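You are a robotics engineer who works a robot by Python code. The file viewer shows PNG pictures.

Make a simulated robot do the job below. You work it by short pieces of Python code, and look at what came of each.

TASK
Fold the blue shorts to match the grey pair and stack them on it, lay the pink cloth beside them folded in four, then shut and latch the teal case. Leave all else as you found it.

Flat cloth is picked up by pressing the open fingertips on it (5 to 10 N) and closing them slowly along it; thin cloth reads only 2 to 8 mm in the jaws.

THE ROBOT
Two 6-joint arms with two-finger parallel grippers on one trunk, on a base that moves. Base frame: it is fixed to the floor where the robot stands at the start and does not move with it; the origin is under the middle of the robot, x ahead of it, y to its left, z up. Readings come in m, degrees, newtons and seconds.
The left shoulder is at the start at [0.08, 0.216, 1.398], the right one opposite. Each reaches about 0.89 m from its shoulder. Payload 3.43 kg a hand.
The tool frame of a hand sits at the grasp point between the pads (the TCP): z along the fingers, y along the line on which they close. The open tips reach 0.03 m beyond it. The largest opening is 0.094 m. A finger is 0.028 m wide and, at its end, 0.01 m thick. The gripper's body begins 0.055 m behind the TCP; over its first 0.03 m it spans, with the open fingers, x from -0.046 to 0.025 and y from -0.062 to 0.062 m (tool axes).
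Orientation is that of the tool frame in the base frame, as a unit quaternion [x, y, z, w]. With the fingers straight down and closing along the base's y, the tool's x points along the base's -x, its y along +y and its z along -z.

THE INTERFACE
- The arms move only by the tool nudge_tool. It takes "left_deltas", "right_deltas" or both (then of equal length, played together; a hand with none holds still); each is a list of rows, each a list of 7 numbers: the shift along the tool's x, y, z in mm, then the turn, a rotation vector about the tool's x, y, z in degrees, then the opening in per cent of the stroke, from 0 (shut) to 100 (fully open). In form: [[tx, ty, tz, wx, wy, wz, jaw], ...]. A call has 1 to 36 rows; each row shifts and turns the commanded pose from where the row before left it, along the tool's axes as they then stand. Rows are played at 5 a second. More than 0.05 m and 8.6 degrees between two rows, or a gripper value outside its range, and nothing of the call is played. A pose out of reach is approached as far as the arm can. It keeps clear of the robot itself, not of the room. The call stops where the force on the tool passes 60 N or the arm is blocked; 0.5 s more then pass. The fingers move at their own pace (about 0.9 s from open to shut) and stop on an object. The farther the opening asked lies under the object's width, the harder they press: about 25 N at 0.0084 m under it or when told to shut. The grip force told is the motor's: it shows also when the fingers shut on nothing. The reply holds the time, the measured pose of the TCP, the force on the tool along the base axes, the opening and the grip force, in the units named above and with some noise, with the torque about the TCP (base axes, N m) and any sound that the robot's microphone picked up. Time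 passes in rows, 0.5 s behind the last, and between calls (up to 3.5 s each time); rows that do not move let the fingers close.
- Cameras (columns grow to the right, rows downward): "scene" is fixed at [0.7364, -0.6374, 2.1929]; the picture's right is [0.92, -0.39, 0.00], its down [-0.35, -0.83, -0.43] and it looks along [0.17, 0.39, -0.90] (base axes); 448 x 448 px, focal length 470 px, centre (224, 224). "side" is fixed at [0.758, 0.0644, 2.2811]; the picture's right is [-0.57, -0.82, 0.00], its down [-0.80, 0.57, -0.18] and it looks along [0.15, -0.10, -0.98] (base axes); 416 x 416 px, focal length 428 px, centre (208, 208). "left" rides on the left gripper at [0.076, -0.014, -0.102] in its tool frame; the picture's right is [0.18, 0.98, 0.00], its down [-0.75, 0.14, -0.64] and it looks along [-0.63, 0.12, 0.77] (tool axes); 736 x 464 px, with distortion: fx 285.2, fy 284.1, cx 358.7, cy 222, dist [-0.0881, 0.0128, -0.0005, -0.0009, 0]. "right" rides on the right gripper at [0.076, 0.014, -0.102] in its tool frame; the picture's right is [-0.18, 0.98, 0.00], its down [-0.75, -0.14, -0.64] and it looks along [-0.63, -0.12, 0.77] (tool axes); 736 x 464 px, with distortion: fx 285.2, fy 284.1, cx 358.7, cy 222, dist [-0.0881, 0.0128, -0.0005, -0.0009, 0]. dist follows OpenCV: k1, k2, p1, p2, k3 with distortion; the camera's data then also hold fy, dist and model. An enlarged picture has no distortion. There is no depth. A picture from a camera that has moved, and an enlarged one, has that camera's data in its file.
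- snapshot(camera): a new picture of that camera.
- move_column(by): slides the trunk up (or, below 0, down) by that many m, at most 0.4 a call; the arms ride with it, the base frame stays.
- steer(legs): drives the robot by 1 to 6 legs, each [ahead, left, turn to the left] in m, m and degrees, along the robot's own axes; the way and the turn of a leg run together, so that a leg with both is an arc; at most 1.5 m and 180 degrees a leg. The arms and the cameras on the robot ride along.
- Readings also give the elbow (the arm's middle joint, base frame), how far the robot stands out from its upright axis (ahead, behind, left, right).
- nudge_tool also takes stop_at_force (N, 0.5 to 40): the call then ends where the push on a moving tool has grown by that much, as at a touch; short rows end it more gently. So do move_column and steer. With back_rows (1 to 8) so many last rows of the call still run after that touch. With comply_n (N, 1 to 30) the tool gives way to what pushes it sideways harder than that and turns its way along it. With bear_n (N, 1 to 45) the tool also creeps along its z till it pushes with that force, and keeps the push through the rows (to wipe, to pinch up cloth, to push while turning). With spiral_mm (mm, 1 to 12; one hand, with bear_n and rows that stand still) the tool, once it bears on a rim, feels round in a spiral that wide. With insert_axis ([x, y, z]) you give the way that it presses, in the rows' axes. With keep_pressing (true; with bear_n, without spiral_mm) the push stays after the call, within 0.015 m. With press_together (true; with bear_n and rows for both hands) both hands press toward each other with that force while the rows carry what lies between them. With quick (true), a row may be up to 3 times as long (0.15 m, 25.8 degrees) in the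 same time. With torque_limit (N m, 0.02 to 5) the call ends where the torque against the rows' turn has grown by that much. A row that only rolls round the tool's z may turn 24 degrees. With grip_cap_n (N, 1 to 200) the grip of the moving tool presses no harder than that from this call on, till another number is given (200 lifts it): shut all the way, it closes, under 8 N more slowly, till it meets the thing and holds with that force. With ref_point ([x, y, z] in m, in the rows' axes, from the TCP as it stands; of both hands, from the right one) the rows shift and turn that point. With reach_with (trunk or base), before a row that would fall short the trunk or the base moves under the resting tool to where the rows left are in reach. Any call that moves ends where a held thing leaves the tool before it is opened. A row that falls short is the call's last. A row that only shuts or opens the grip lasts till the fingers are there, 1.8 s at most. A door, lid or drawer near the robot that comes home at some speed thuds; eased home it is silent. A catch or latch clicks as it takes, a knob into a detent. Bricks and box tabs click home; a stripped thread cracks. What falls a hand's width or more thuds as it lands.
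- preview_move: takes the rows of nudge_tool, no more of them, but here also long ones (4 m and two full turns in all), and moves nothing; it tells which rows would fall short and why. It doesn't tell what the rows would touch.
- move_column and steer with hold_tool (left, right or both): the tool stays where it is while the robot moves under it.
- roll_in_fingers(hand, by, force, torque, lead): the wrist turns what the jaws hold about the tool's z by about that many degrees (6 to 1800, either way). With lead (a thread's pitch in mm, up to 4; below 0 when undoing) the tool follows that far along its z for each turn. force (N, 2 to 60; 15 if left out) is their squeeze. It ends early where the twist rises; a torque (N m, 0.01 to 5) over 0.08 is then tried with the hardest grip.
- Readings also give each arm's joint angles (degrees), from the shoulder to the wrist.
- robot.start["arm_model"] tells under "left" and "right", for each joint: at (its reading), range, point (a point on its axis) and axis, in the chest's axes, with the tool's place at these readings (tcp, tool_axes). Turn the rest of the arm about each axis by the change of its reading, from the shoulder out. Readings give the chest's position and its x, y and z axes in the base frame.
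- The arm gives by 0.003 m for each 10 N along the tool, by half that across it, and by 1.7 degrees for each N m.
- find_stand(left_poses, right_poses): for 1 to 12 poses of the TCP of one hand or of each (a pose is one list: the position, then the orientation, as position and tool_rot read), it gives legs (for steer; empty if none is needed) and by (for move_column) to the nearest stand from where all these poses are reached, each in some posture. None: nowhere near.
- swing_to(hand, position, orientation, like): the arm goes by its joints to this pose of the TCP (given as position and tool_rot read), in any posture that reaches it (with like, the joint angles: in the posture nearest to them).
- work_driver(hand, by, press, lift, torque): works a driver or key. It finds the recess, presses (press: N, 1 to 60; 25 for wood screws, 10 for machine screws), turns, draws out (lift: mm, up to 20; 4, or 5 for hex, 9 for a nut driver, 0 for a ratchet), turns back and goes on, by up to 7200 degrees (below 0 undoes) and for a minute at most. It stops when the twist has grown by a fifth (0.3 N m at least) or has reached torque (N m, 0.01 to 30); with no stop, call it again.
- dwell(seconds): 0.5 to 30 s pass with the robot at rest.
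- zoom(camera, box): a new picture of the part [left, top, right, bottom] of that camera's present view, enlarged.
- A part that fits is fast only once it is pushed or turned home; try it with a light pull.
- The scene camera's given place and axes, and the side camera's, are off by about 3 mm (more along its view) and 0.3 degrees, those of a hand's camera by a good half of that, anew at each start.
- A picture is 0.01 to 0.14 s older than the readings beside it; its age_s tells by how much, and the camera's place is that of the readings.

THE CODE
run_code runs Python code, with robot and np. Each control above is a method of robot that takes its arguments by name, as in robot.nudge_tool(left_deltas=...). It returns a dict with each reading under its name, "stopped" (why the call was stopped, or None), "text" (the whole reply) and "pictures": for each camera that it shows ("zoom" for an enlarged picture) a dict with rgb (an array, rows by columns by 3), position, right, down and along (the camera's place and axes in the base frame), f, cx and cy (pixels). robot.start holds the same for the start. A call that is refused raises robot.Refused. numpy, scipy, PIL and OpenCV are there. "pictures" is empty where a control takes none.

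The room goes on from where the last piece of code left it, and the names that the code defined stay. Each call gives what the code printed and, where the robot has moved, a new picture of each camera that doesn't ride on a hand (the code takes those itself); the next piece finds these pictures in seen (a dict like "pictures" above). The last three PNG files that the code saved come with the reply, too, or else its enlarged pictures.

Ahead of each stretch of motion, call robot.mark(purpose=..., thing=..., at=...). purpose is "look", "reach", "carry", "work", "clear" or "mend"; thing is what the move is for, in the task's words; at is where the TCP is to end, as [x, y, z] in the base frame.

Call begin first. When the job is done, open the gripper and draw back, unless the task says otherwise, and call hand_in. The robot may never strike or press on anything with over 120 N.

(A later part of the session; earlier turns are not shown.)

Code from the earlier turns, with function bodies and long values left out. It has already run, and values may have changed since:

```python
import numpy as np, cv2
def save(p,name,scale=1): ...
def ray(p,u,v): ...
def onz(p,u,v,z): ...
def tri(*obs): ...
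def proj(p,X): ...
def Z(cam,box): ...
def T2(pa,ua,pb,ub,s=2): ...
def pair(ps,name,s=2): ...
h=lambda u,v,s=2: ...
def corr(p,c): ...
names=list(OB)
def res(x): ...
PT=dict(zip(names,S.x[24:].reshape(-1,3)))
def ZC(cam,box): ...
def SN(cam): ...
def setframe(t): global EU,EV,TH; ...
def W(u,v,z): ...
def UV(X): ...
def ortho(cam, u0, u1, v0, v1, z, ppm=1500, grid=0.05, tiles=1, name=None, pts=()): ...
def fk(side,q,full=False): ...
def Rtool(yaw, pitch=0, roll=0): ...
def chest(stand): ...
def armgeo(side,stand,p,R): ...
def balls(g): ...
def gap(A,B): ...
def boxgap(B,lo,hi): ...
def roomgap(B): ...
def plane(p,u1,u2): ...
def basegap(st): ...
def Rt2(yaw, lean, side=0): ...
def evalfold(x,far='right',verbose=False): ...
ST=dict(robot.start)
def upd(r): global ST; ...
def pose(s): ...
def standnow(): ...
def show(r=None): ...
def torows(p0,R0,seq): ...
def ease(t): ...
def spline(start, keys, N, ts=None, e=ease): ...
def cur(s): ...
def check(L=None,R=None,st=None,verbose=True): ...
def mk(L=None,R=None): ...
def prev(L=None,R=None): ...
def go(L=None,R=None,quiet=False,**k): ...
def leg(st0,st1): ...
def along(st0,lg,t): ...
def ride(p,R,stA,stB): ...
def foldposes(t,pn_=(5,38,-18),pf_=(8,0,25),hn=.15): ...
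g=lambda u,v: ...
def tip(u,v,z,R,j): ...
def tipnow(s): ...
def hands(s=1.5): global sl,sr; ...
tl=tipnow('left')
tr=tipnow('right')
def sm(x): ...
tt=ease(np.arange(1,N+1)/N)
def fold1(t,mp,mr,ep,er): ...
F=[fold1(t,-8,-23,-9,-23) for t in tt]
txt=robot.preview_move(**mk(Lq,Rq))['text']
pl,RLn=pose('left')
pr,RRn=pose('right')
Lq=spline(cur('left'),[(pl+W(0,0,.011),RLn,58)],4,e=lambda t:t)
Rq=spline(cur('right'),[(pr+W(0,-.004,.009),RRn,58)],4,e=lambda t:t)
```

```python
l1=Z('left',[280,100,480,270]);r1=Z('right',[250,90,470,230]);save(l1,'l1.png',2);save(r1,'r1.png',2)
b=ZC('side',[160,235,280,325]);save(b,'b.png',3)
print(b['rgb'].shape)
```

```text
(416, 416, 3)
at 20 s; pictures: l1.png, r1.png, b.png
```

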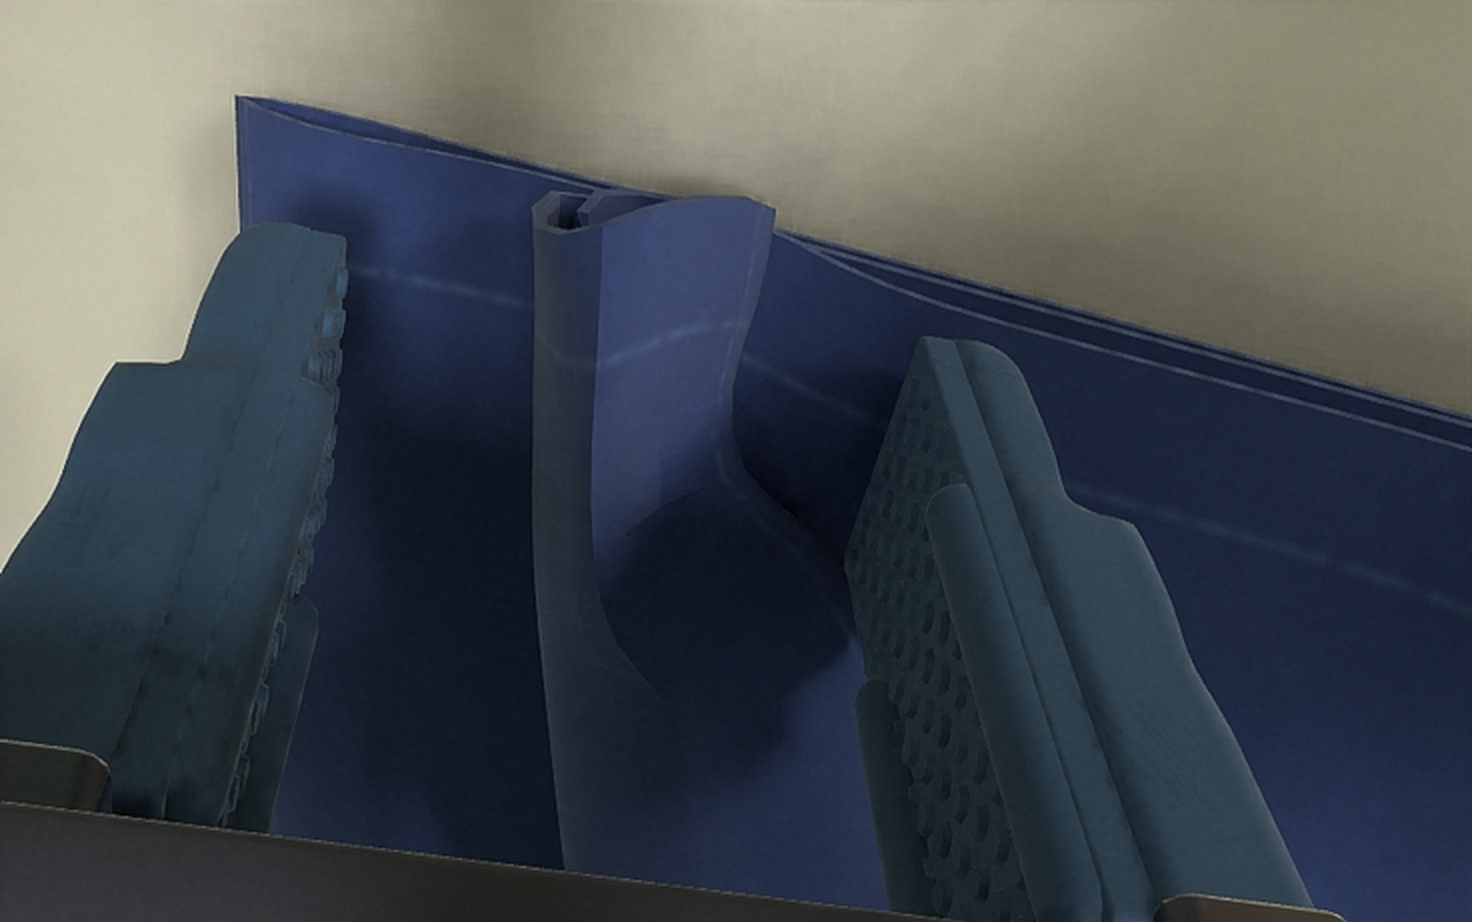

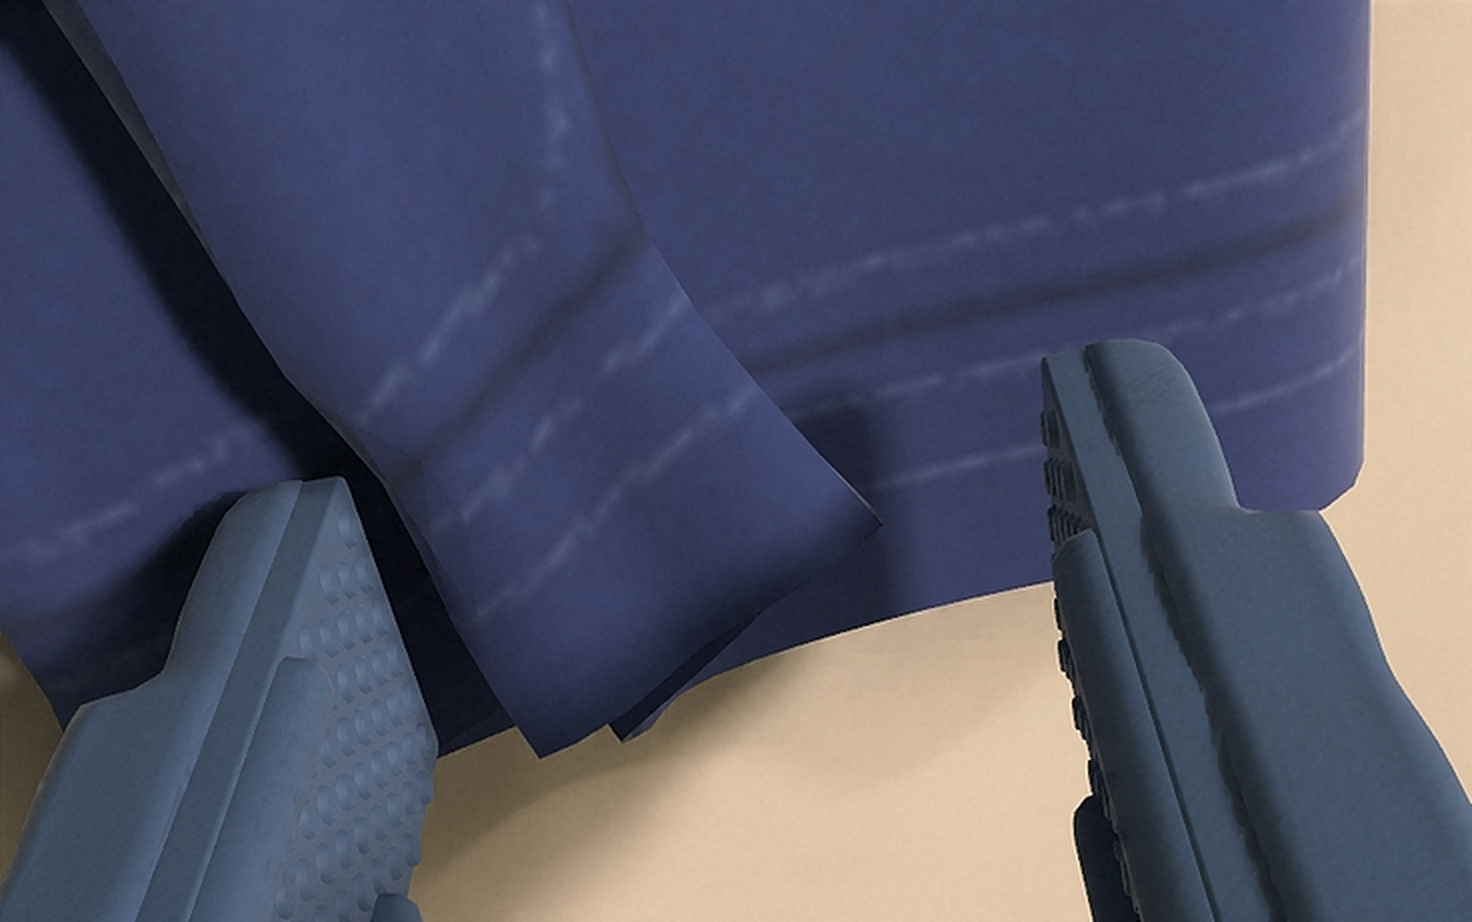

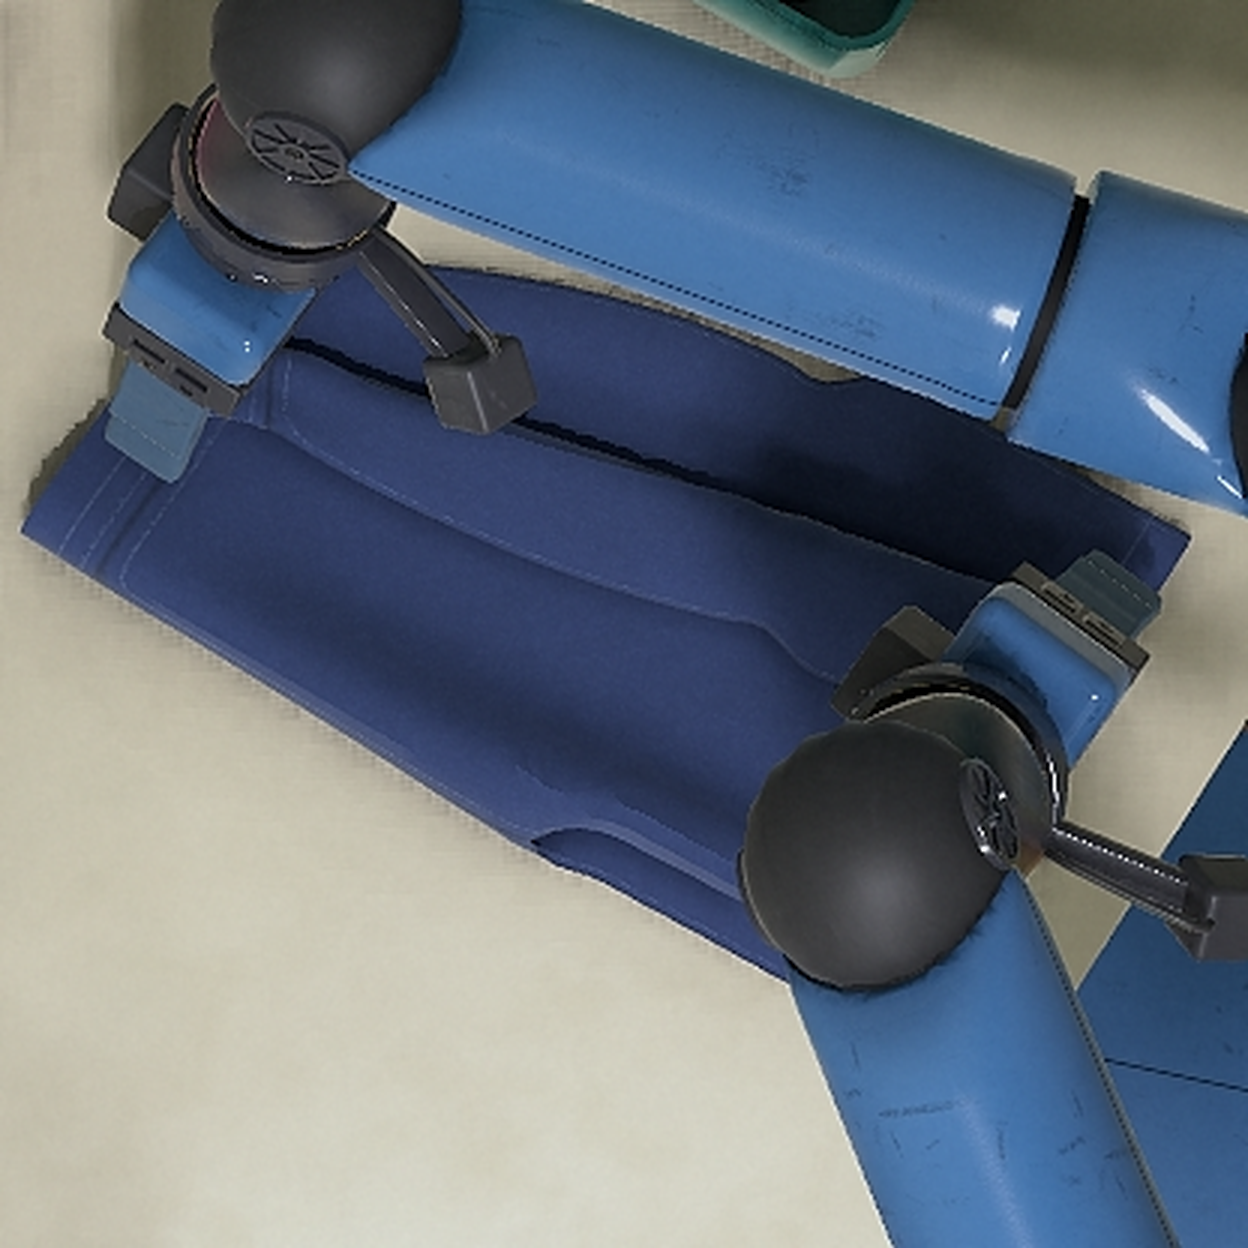

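```python
b=ZC('side',[160,245,215,300]);save(b,'b.png',3)
r1=Z('right',[170,0,490,220]);save(r1,'r1.png',2)
```

```text
at 20 s; pictures: b.png, r1.png
```

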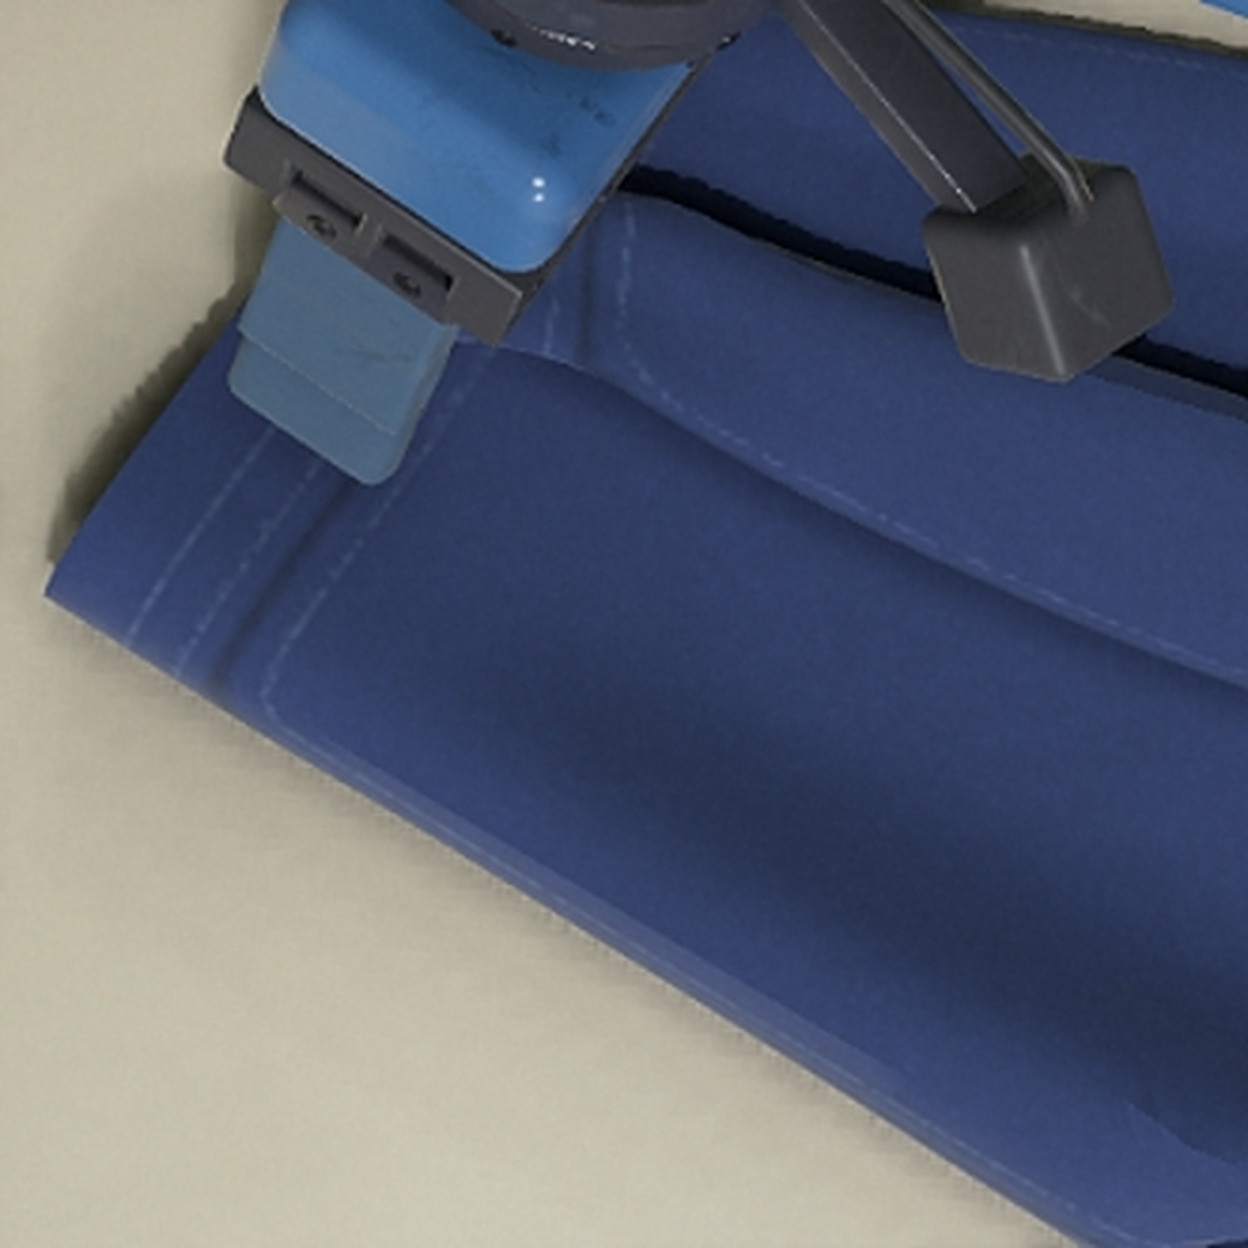

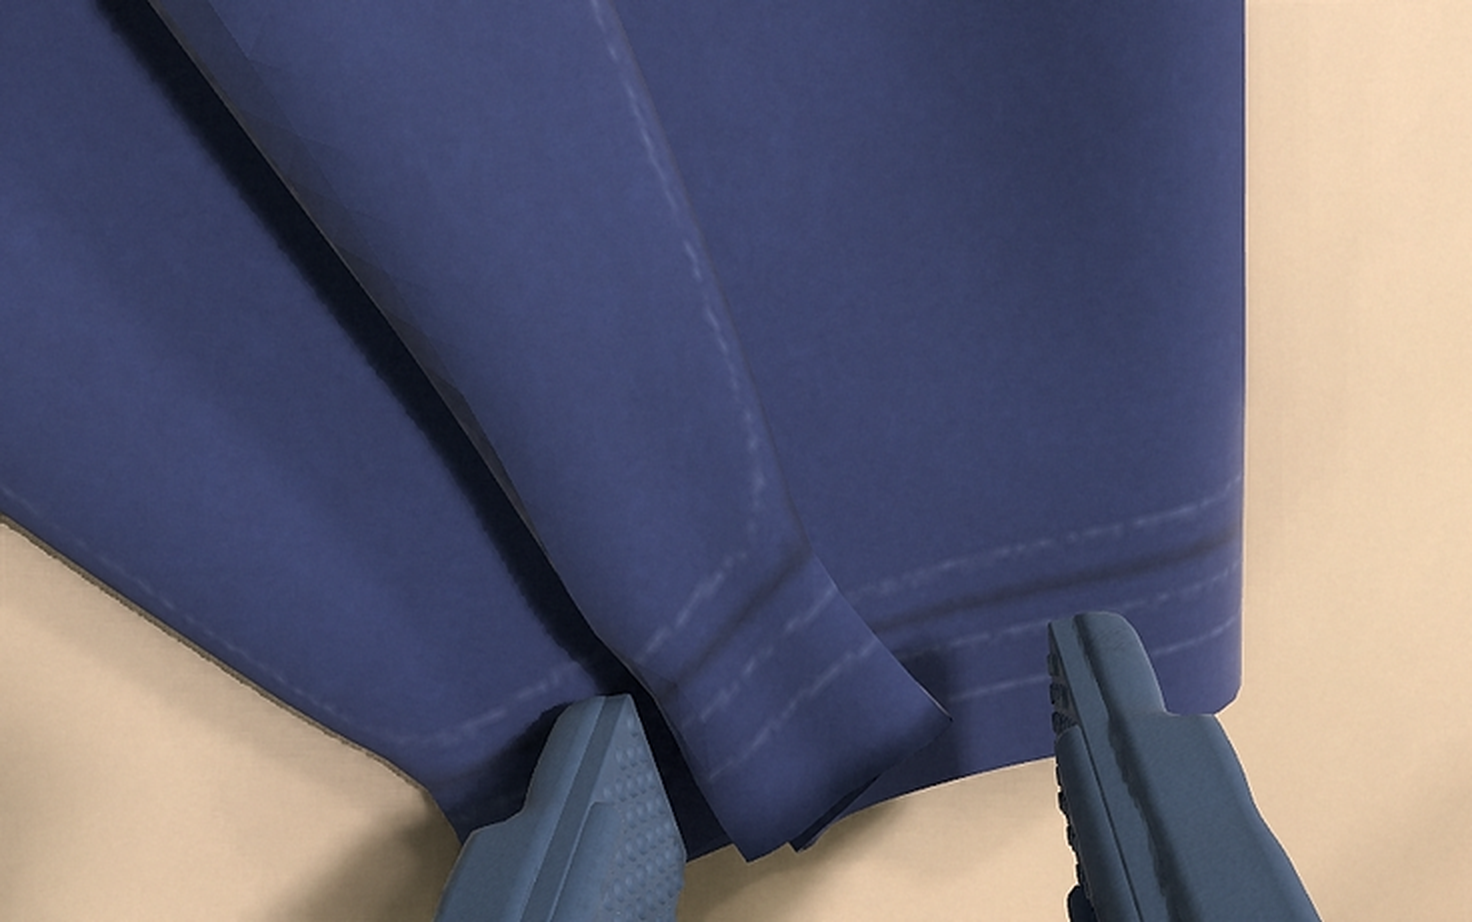

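```python
def curve_tri(pA,polyA,sA,pB,ptB,sB):
    # point in B against a polyline in A
    best=None
    polyA=np.array(polyA,float)
    for i in range(len(polyA)-1):
        for t in np.linspace(0,1,60):
            q=polyA[i]+(polyA[i+1]-polyA[i])*t
            X,e=tri((pA,*h(*q,sA)),(pB,*h(*ptB,sB)))
            o,d=ray(pA,*h(*q,sA));ee=np.linalg.norm(np.cross(X-o,d))
            if best is None or ee<best[0]:best=(ee,X)
    return UV(best[1]),round(best[0]*1000,1)
print('flap edge at seam',UV(tri((b,*h(583,367,3)),(r1,*h(808,548)))[0]),tri((b,*h(583,367,3)),(r1,*h(808,548)))[1])
seam=[(400,425),(352,487),(290,565),(240,635),(218,680)]
for q in[(900,615),(1000,592),(1100,572),(1200,550)]:print('upper seam',curve_tri(b,seam,3,r1,q,2))
edge=[(500,348),(583,367),(640,402),(760,472),(900,540),(1100,628),(1240,688)]
for q in[(770,440),(722,300),(668,150),(612,5)]:print('edge',curve_tri(b,edge,3,r1,q,2))
print('fold at seam',UV(tri((b,*h(592,222,3)),(r1,*h(680,678)))[0]))
for s in('left','right'):
    p,R=pose(s);print(s,[UV(p+R@np.array([0,y,.03])) for y in(.027,-.027)])
```

```text
flap edge at seam [ 0.8478 -0.2354  0.7857] [0.7, 0.7]
upper seam (array([ 0.8697, -0.2141,  0.7628]), np.float64(2.8))
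upper seam (array([ 0.8667, -0.2061,  0.7781]), np.float64(0.0))
upper seam (array([ 0.8673, -0.1916,  0.7821]), np.float64(0.0))
upper seam (array([ 0.8676, -0.1772,  0.7864]), np.float64(0.0))
edge (array([ 0.8367, -0.2356,  0.7791]), np.float64(0.1))
edge (array([ 0.8213, -0.2367,  0.7766]), np.float64(0.0))
edge (array([ 0.8067, -0.2384,  0.7756]), np.float64(0.0))
edge (array([ 0.7943, -0.2402,  0.7746]), np.float64(0.0))
fold at seam [ 0.8593 -0.2549  0.783 ]
left [array([ 0.5854, -0.294 ,  0.7778]), array([ 0.5854, -0.3437,  0.7989])]
right [array([ 0.8762, -0.2106,  0.7985]), array([ 0.8762, -0.2597,  0.7762])]
at 20 s; pictures: none, as the robot has not moved
```

```python
def pad(u,v,z,R,j,sgn=1): return (W(u,v,z)-R@np.array([0,sgn*j*.00047,.03]),R,j)
def padnow(s,sgn=1): p,R=pose(s);return UV(p+R@np.array([0,sgn*ST[s+'_width']/2,.03]))
A=spline(cur('left'),[pad(.60,-.272,.788,Rtool(0,-5,-20),66),pad(.633,-.254,.783,Rtool(0,-1,-16),74),pad(.635,-.254,.7722,Rtool(0,0,-16),74)],6)
B=spline(A[-1],[pad(.635,-.29,.7728,Rtool(0,0,-21),74),pad(.635,-.335,.780,Rtool(0,0,-29),74),pad(.635,-.376,.780,Rtool(0,-1,-36),74),pad(.635,-.388,.80,Rtool(0,-1,-37),74)],11)
Lq=A+B
pr,RRn=pose('right')
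Rq=spline(cur('right'),[(pr+W(0,0,.045),RRn,74)],6);Rq+=[Rq[-1]]*11
check(Lq,Rq);prev(Lq,Rq)
```

```text
{'arms': (0.027, 16), 'box': (0.269, 16), 'wall': (0.207, 16), 'fan': (0.274, 16), 'lid': (0.106, 16), 'reachL': (0.119, 14), 'reachR': (0.121, 0), 'wpL': (33.979, 1), 'wpR': (30.407, 5), 'yawL': (47.11, 16), 'yawR': (99.555, 16)}
left_deltas 17 max step 18.2 3.4
right_deltas 17 max step 10.3 0.0
left hand would fall short: row 11, 12, 13, 14, 15, 16, 17 (row 11: the arm would meet the robot's body; short by 0.014 m and 3.0 degrees; no clear posture reaches the last pose from here; it does with the base -0.1 m ahead and 0.0 to the left; it does with the tool turned by [-14.0, -5.0, 0.0] degrees about the base axes; with reach_with the robot looks for a place from which the rows are in reach)
at 20 s; pictures: scene, side
```

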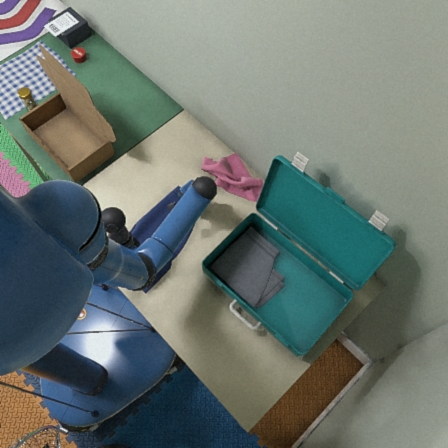

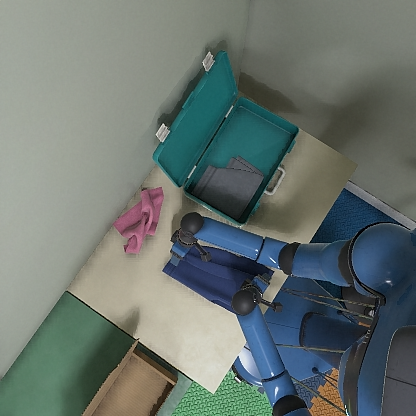

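```python
A=spline(cur('left'),[pad(.60,-.272,.788,Rtool(0,-6,-20),66),pad(.633,-.254,.783,Rtool(0,-3,-17),72),pad(.635,-.254,.7728,Rtool(0,-3,-17),72)],6)
B=spline(A[-1],[pad(.635,-.29,.7742,Rtool(0,-5,-25),62),pad(.635,-.335,.782,Rtool(0,-7,-34),52),pad(.635,-.376,.782,Rtool(0,-9,-43),45),pad(.635,-.388,.80,Rtool(0,-9,-46),45)],11)
Lq=A+B
st=standnow();print([round(armgeo('left',st,*l[:2])['yaw']) for l in Lq])
check(Lq,Rq);prev(Lq,Rq)
```

```text
[-55, -55, -54, -52, -52, -52, -52, -52, -52, -51, -52, -52, -52, -52, -52, -53, -53]
{'arms': (0.056, 16), 'box': (0.267, 9), 'wall': (0.207, 16), 'fan': (0.274, 16), 'lid': (0.106, 16), 'reachL': (0.093, 14), 'reachR': (0.121, 0), 'wpL': (33.142, 2), 'wpR': (30.407, 5), 'yawL': (51.748, 0), 'yawR': (99.555, 16)}
left_deltas 17 max step 18.3 4.1
right_deltas 17 max step 10.3 0.0
every row is in reach
at 20 s; pictures: scene, side
```

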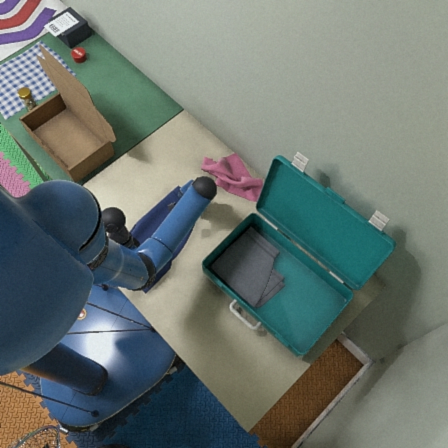

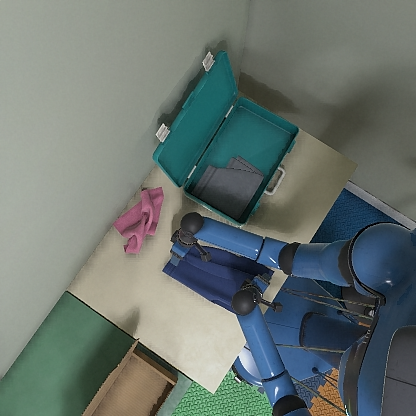

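```python
robot.mark(purpose='mend',thing='blue shorts',at=[float(x) for x in Lq[-1][0]])
go(A,Rq[:6]);print(padnow('left'));hands()
```

```text
left uvz [ 0.6371 -0.2779  0.811 ] zaxis [-0.06 -0.29 -0.95] w 0.0664 grip 0.0 F [ 0.9 -0.  -1.4] q [-52.8, 2.5, 0.0, 88.6, 16.4, -85.4, 29.5]
right uvz [ 0.8761 -0.2476  0.8592] zaxis [-0.    0.42 -0.91] w 0.0696 grip 0.2 F [ 0.9  1.  -0.3] q [8.3, 6.4, 0.0, 90.9, 24.1, -91.2, 15.8]
t 21.6 stand [ 0.336 -0.264 22.2    1.398] out [0.54, 0.39, 0.35, 0.36]
  > left joints allow a turn about the tool's z of: [200.0, -140.0]
  > right joints allow a turn about the tool's z of: [150.0, -180.0]
[ 0.6354 -0.2549  0.7726]
at 22 s; pictures: scene, side, sl.png, sr.png
```

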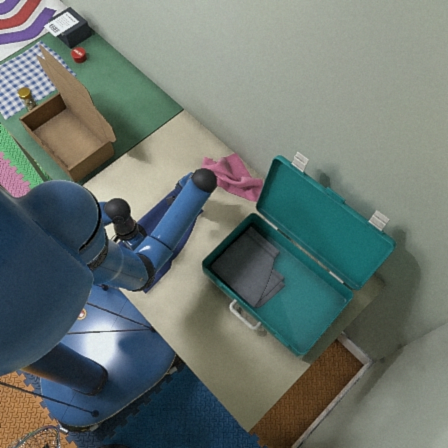

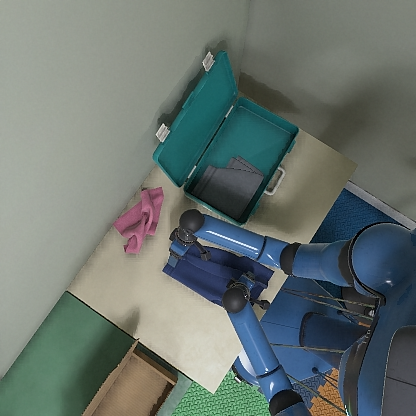

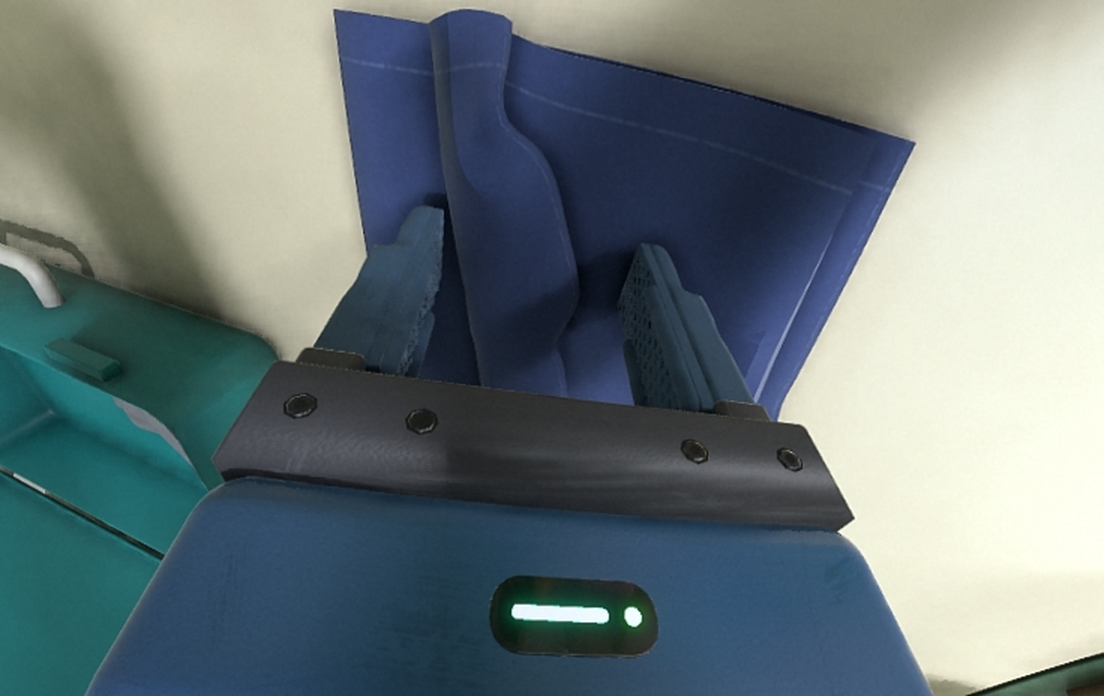

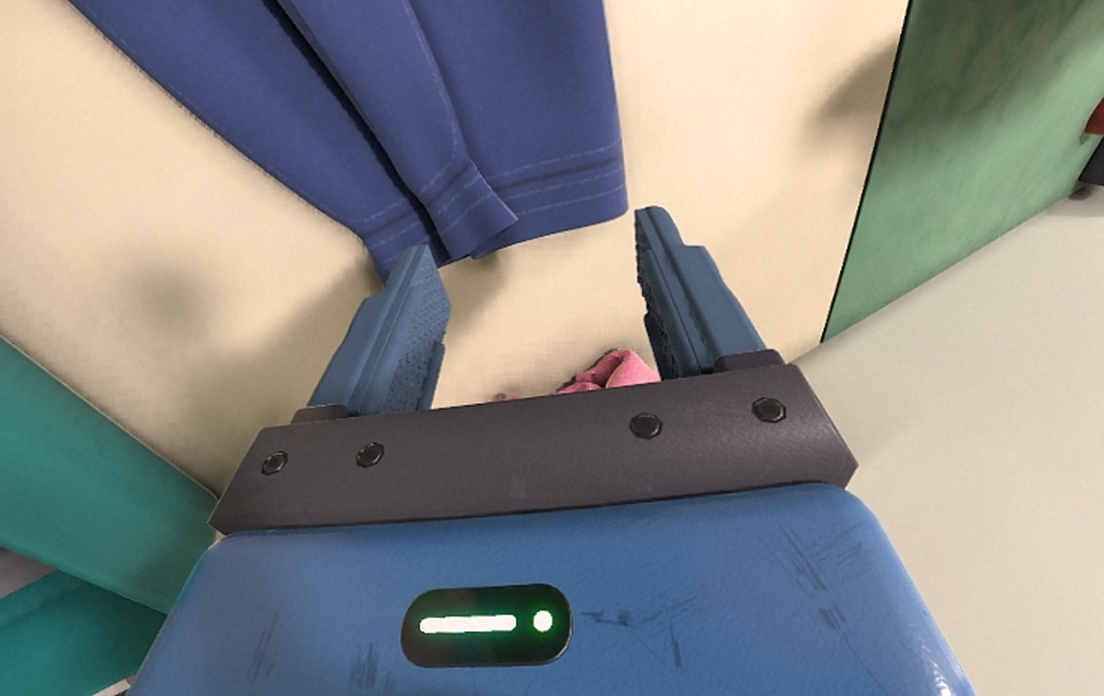

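```python
l2=Z('left',[200,0,520,240]);save(l2,'l2.png',2)
b=ZC('side',[195,262,250,317]);save(b,'b.png',3)
```

```text
at 22 s; pictures: l2.png, b.png
```

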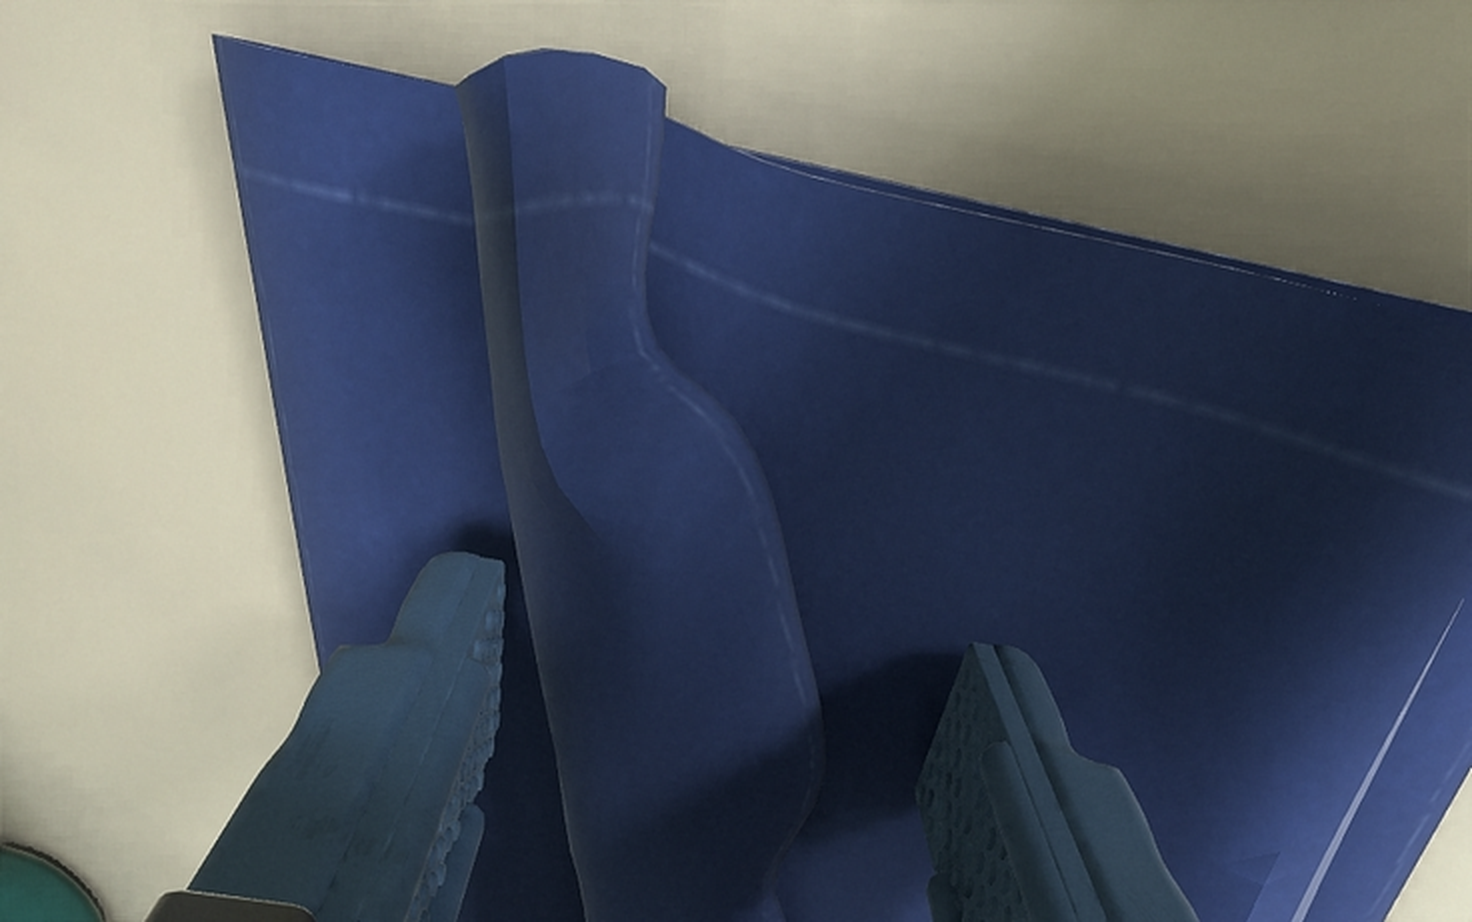

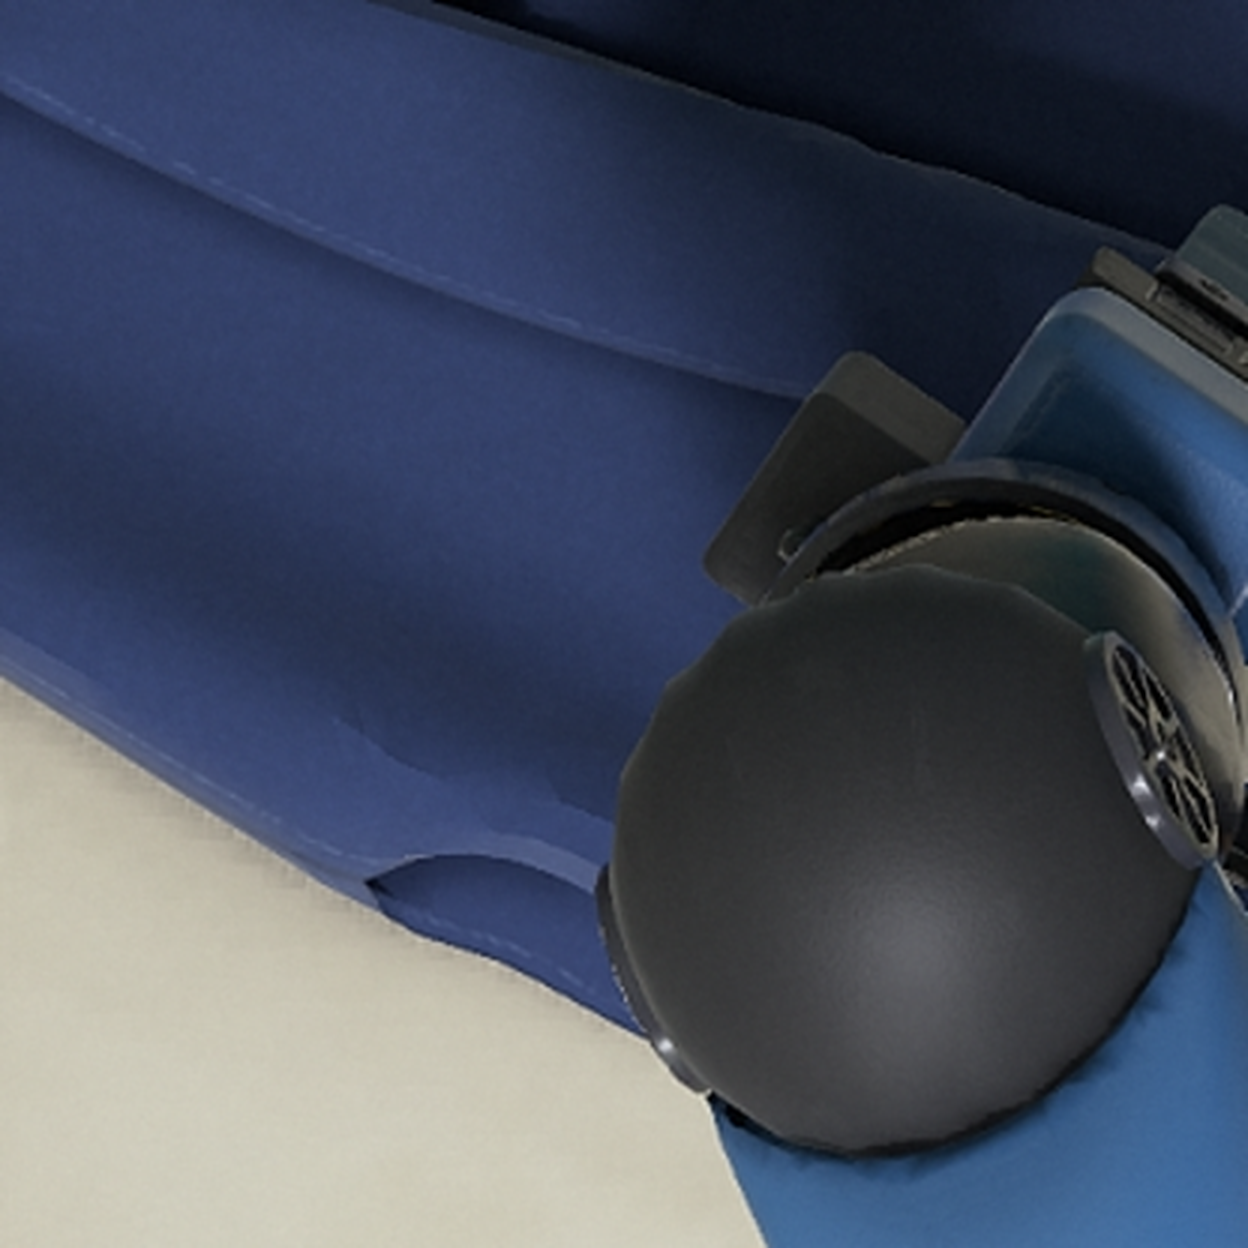

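```python
print('lower corner',UV(tri((l1,*h(236,97)),(l2,*h(213,35)))[0]))
print('flap corner',UV(tri((l1,*h(775,208)),(l2,*h(666,88)))[0]))
print('flap kink',UV(tri((l1,*h(738,475)),(l2,*h(655,345)))[0]))
st1=[(745,358),(870,420),(1080,492),(1260,540),(1470,608)]
for q in[(780,303),(1000,358),(1200,410)]:print('upper stitch',curve_tri(l1,st1,2,l2,q,2))
for z in(.770,.774,.778):print(z,[UV(onz(l2,*h(*q),z)) for q in[(790,570),(822,740),(775,880)]])
```

```text
lower corner [ 0.5723 -0.3804  0.7645]
flap corner [ 0.5666 -0.312   0.7699]
flap kink [ 0.5945 -0.3081  0.7737]
upper stitch (array([ 0.5869, -0.2938,  0.7657]), np.float64(0.1))
upper stitch (array([ 0.5865, -0.2631,  0.7676]), np.float64(0.0))
upper stitch (array([ 0.5867, -0.2367,  0.7665]), np.float64(0.0))
0.77 [array([ 0.6206, -0.2835,  0.77  ]), array([ 0.6467, -0.2719,  0.77  ]), array([ 0.6771, -0.2734,  0.77  ])]
0.774 [array([ 0.6192, -0.2829,  0.774 ]), array([ 0.6445, -0.2716,  0.774 ]), array([ 0.6741, -0.273 ,  0.774 ])]
0.778 [array([ 0.6177, -0.2823,  0.778 ]), array([ 0.6424, -0.2713,  0.778 ]), array([ 0.6711, -0.2727,  0.778 ])]
at 22 s; pictures: none, as the robot has not moved
```

```python
B=spline(cur('left'),[pad(.635,-.262,.7694,Rtool(0,-2,-16),72),pad(.635,-.292,.7705,Rtool(0,-4,-22),66),pad(.635,-.335,.779,Rtool(0,-7,-33),54),pad(.635,-.378,.780,Rtool(0,-9,-43),46),pad(.635,-.39,.80,Rtool(0,-9,-46),46)],14)
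print([round(armgeo('left',st,*l[:2])['yaw']) for l in B]);print(np.array([UV(l[0]+l[1]@np.array([0,l[2]*.00047,.03])) for l in B]))
txt=robot.preview_move(**mk(B))['text'];print(txt)
if txt.startswith('every'):
    go(B);print(padnow('left'));hands()
    ortho('side',0.5,0.95,-0.46,0.0,0.77,ppm=2200,grid=0.02,tiles=2,name='o2.png')
```

```text
[-53, -54, -54, -54, -54, -53, -53, -52, -53, -53, -53, -53, -53, -53]
[[ 0.6351 -0.2573  0.7707]
 [ 0.635  -0.2627  0.7694]
 [ 0.6349 -0.2734  0.7693]
 [ 0.635  -0.2867  0.7701]
 [ 0.635  -0.3001  0.7716]
 [ 0.6351 -0.3132  0.7748]
 [ 0.6351 -0.3265  0.778 ]
 [ 0.635  -0.341   0.7791]
 [ 0.6352 -0.3569  0.7792]
 [ 0.6351 -0.3708  0.7795]
 [ 0.635  -0.3799  0.7806]
 [ 0.635  -0.3851  0.7874]
 [ 0.635  -0.3883  0.7951]
 [ 0.635  -0.39    0.8   ]]
every row is in reach
left uvz [ 0.6392 -0.3839  0.8362] zaxis [-0.16 -0.71 -0.69] w 0.0444 grip 0.0 F [ 1.7 -2.  -4.7] q [-53.6, 8.3, 0.0, 76.1, 46.1, -72.6, 17.7]
right uvz [ 0.8761 -0.2476  0.859 ] zaxis [-0.01  0.42 -0.91] w 0.0696 grip 0.0 F [ 0.9  0.9 -0.5] q [8.3, 6.4, 0.0, 90.9, 24.1, -91.2, 15.8]
t 24.6 stand [ 0.336 -0.264 22.2    1.398] out [0.54, 0.39, 0.35, 0.36]
  > left joints allow a turn about the tool's z of: [190.0, -50.0]
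[ 0.6344 -0.3897  0.7997]
at 25 s; pictures: scene, side, sl.png, sr.png, o2.png
```

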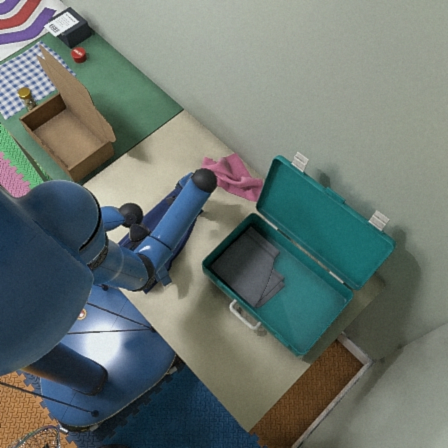

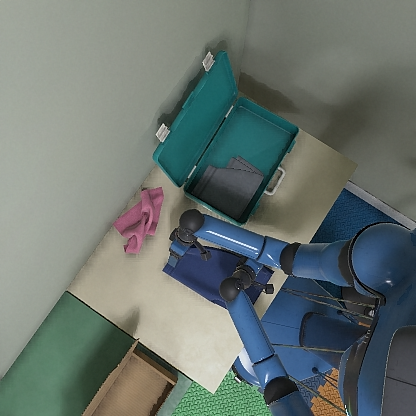

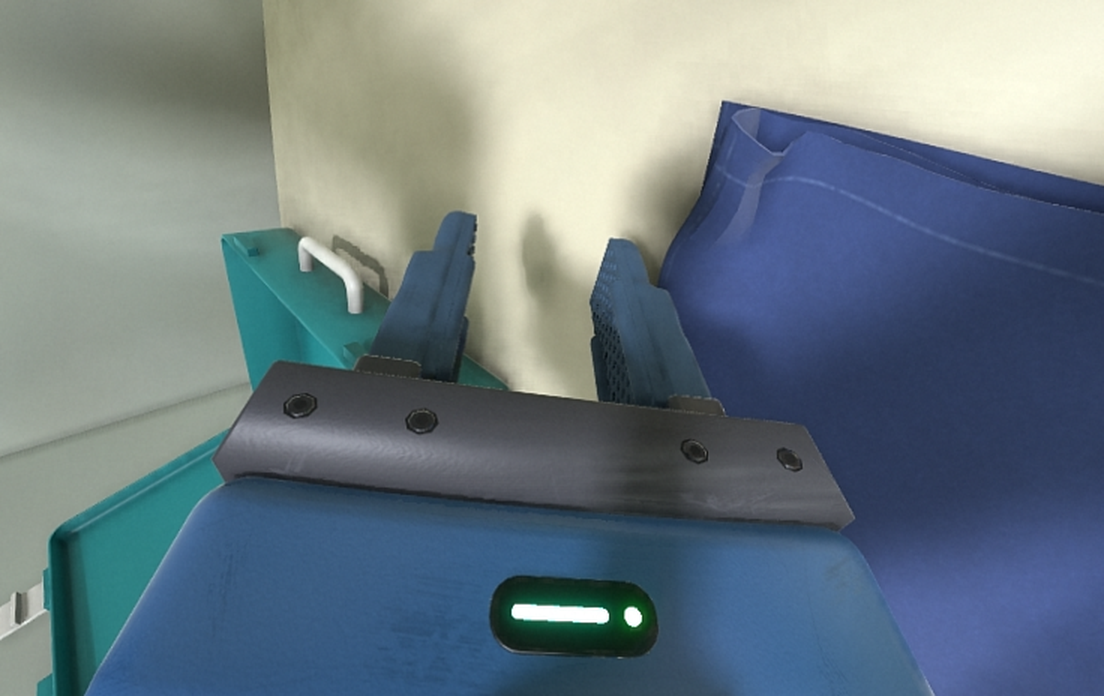

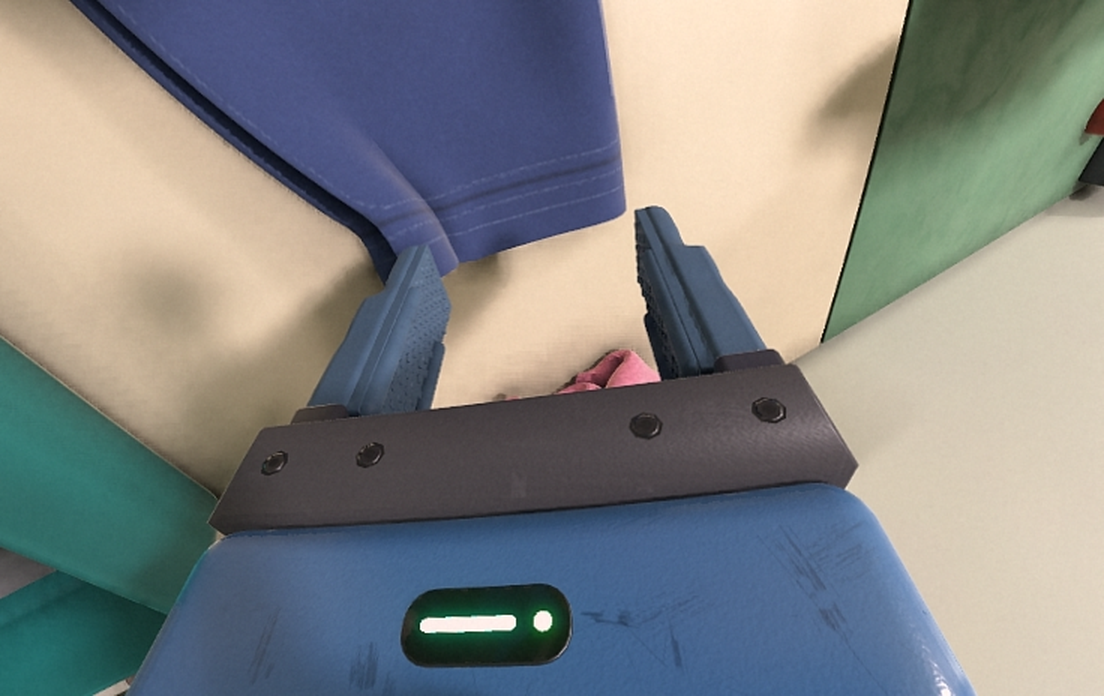

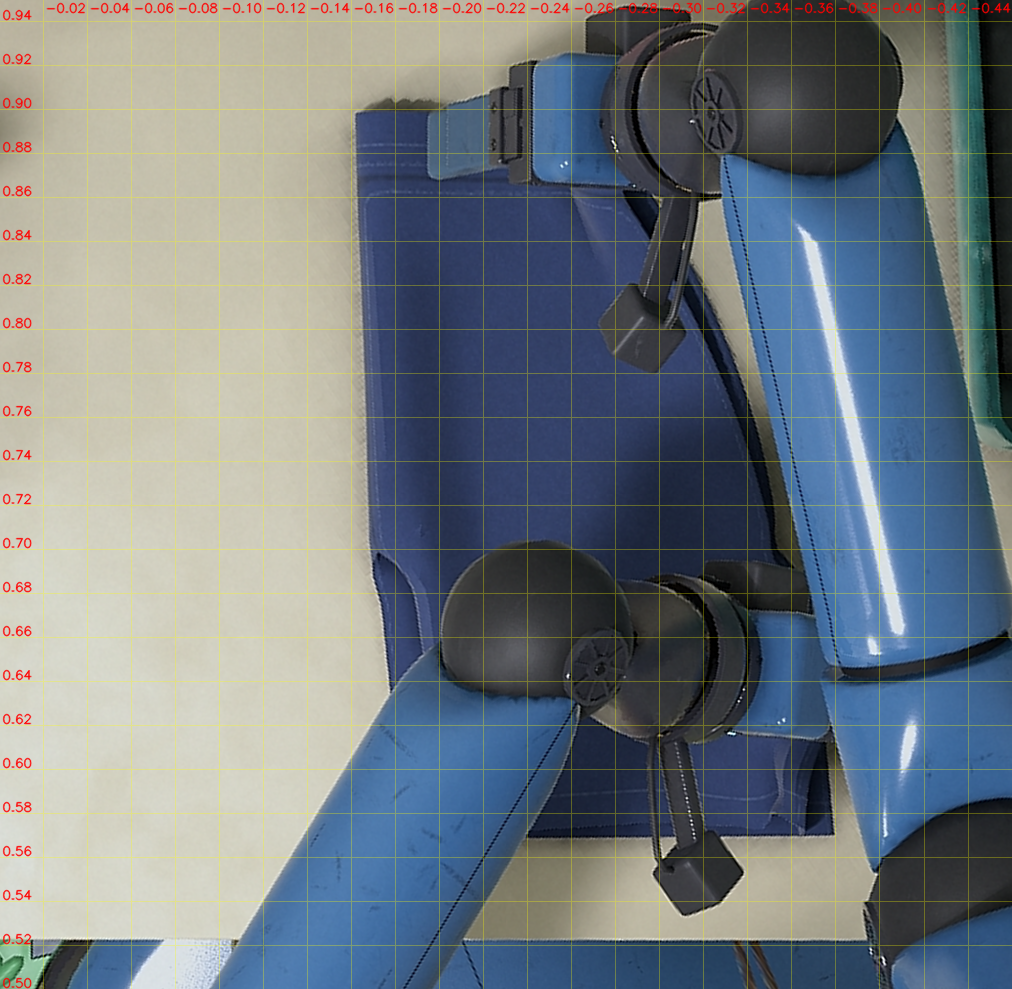

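```python
ortho('scene',0.70,1.05,-0.88,-0.40,0.776,ppm=2500,grid=0.02,tiles=2,name='o1.png')
ortho('scene',0.70,1.05,-0.88,-0.40,0.836,ppm=2500,grid=0.02,tiles=2,name='o2.png')
for n in names[7:]:print(n,UV(PT[n]))
```

```text
lat1a [ 1.093  -0.4772  1.1241]
lat1b [ 1.0946 -0.5161  1.1256]
lat1ha [ 1.074  -0.478   1.0868]
lat1hb [ 1.0764 -0.5178  1.0864]
lat2a [ 1.1075 -0.7365  1.1244]
lat2b [ 1.1087 -0.775   1.1261]
lat2ha [ 1.0885 -0.737   1.0872]
lat2hb [ 1.0909 -0.777   1.0868]
h1a [ 0.998  -0.4772  0.8381]
h1b [ 1.0009 -0.5271  0.8385]
h2a [ 1.0138 -0.7363  0.8329]
h2b [ 1.0158 -0.7861  0.838 ]
gw [ 0.9714 -0.5743  0.7743]
gh1 [ 0.9207 -0.6455  0.7709]
gh2 [ 0.9051 -0.6628  0.7667]
gf [ 0.7852 -0.6465  0.7781]
cat1b [ 0.7421 -0.5401  0.8294]
cat2b [ 0.7574 -0.7994  0.8309]
at 25 s; pictures: o1.png, o2.png
```

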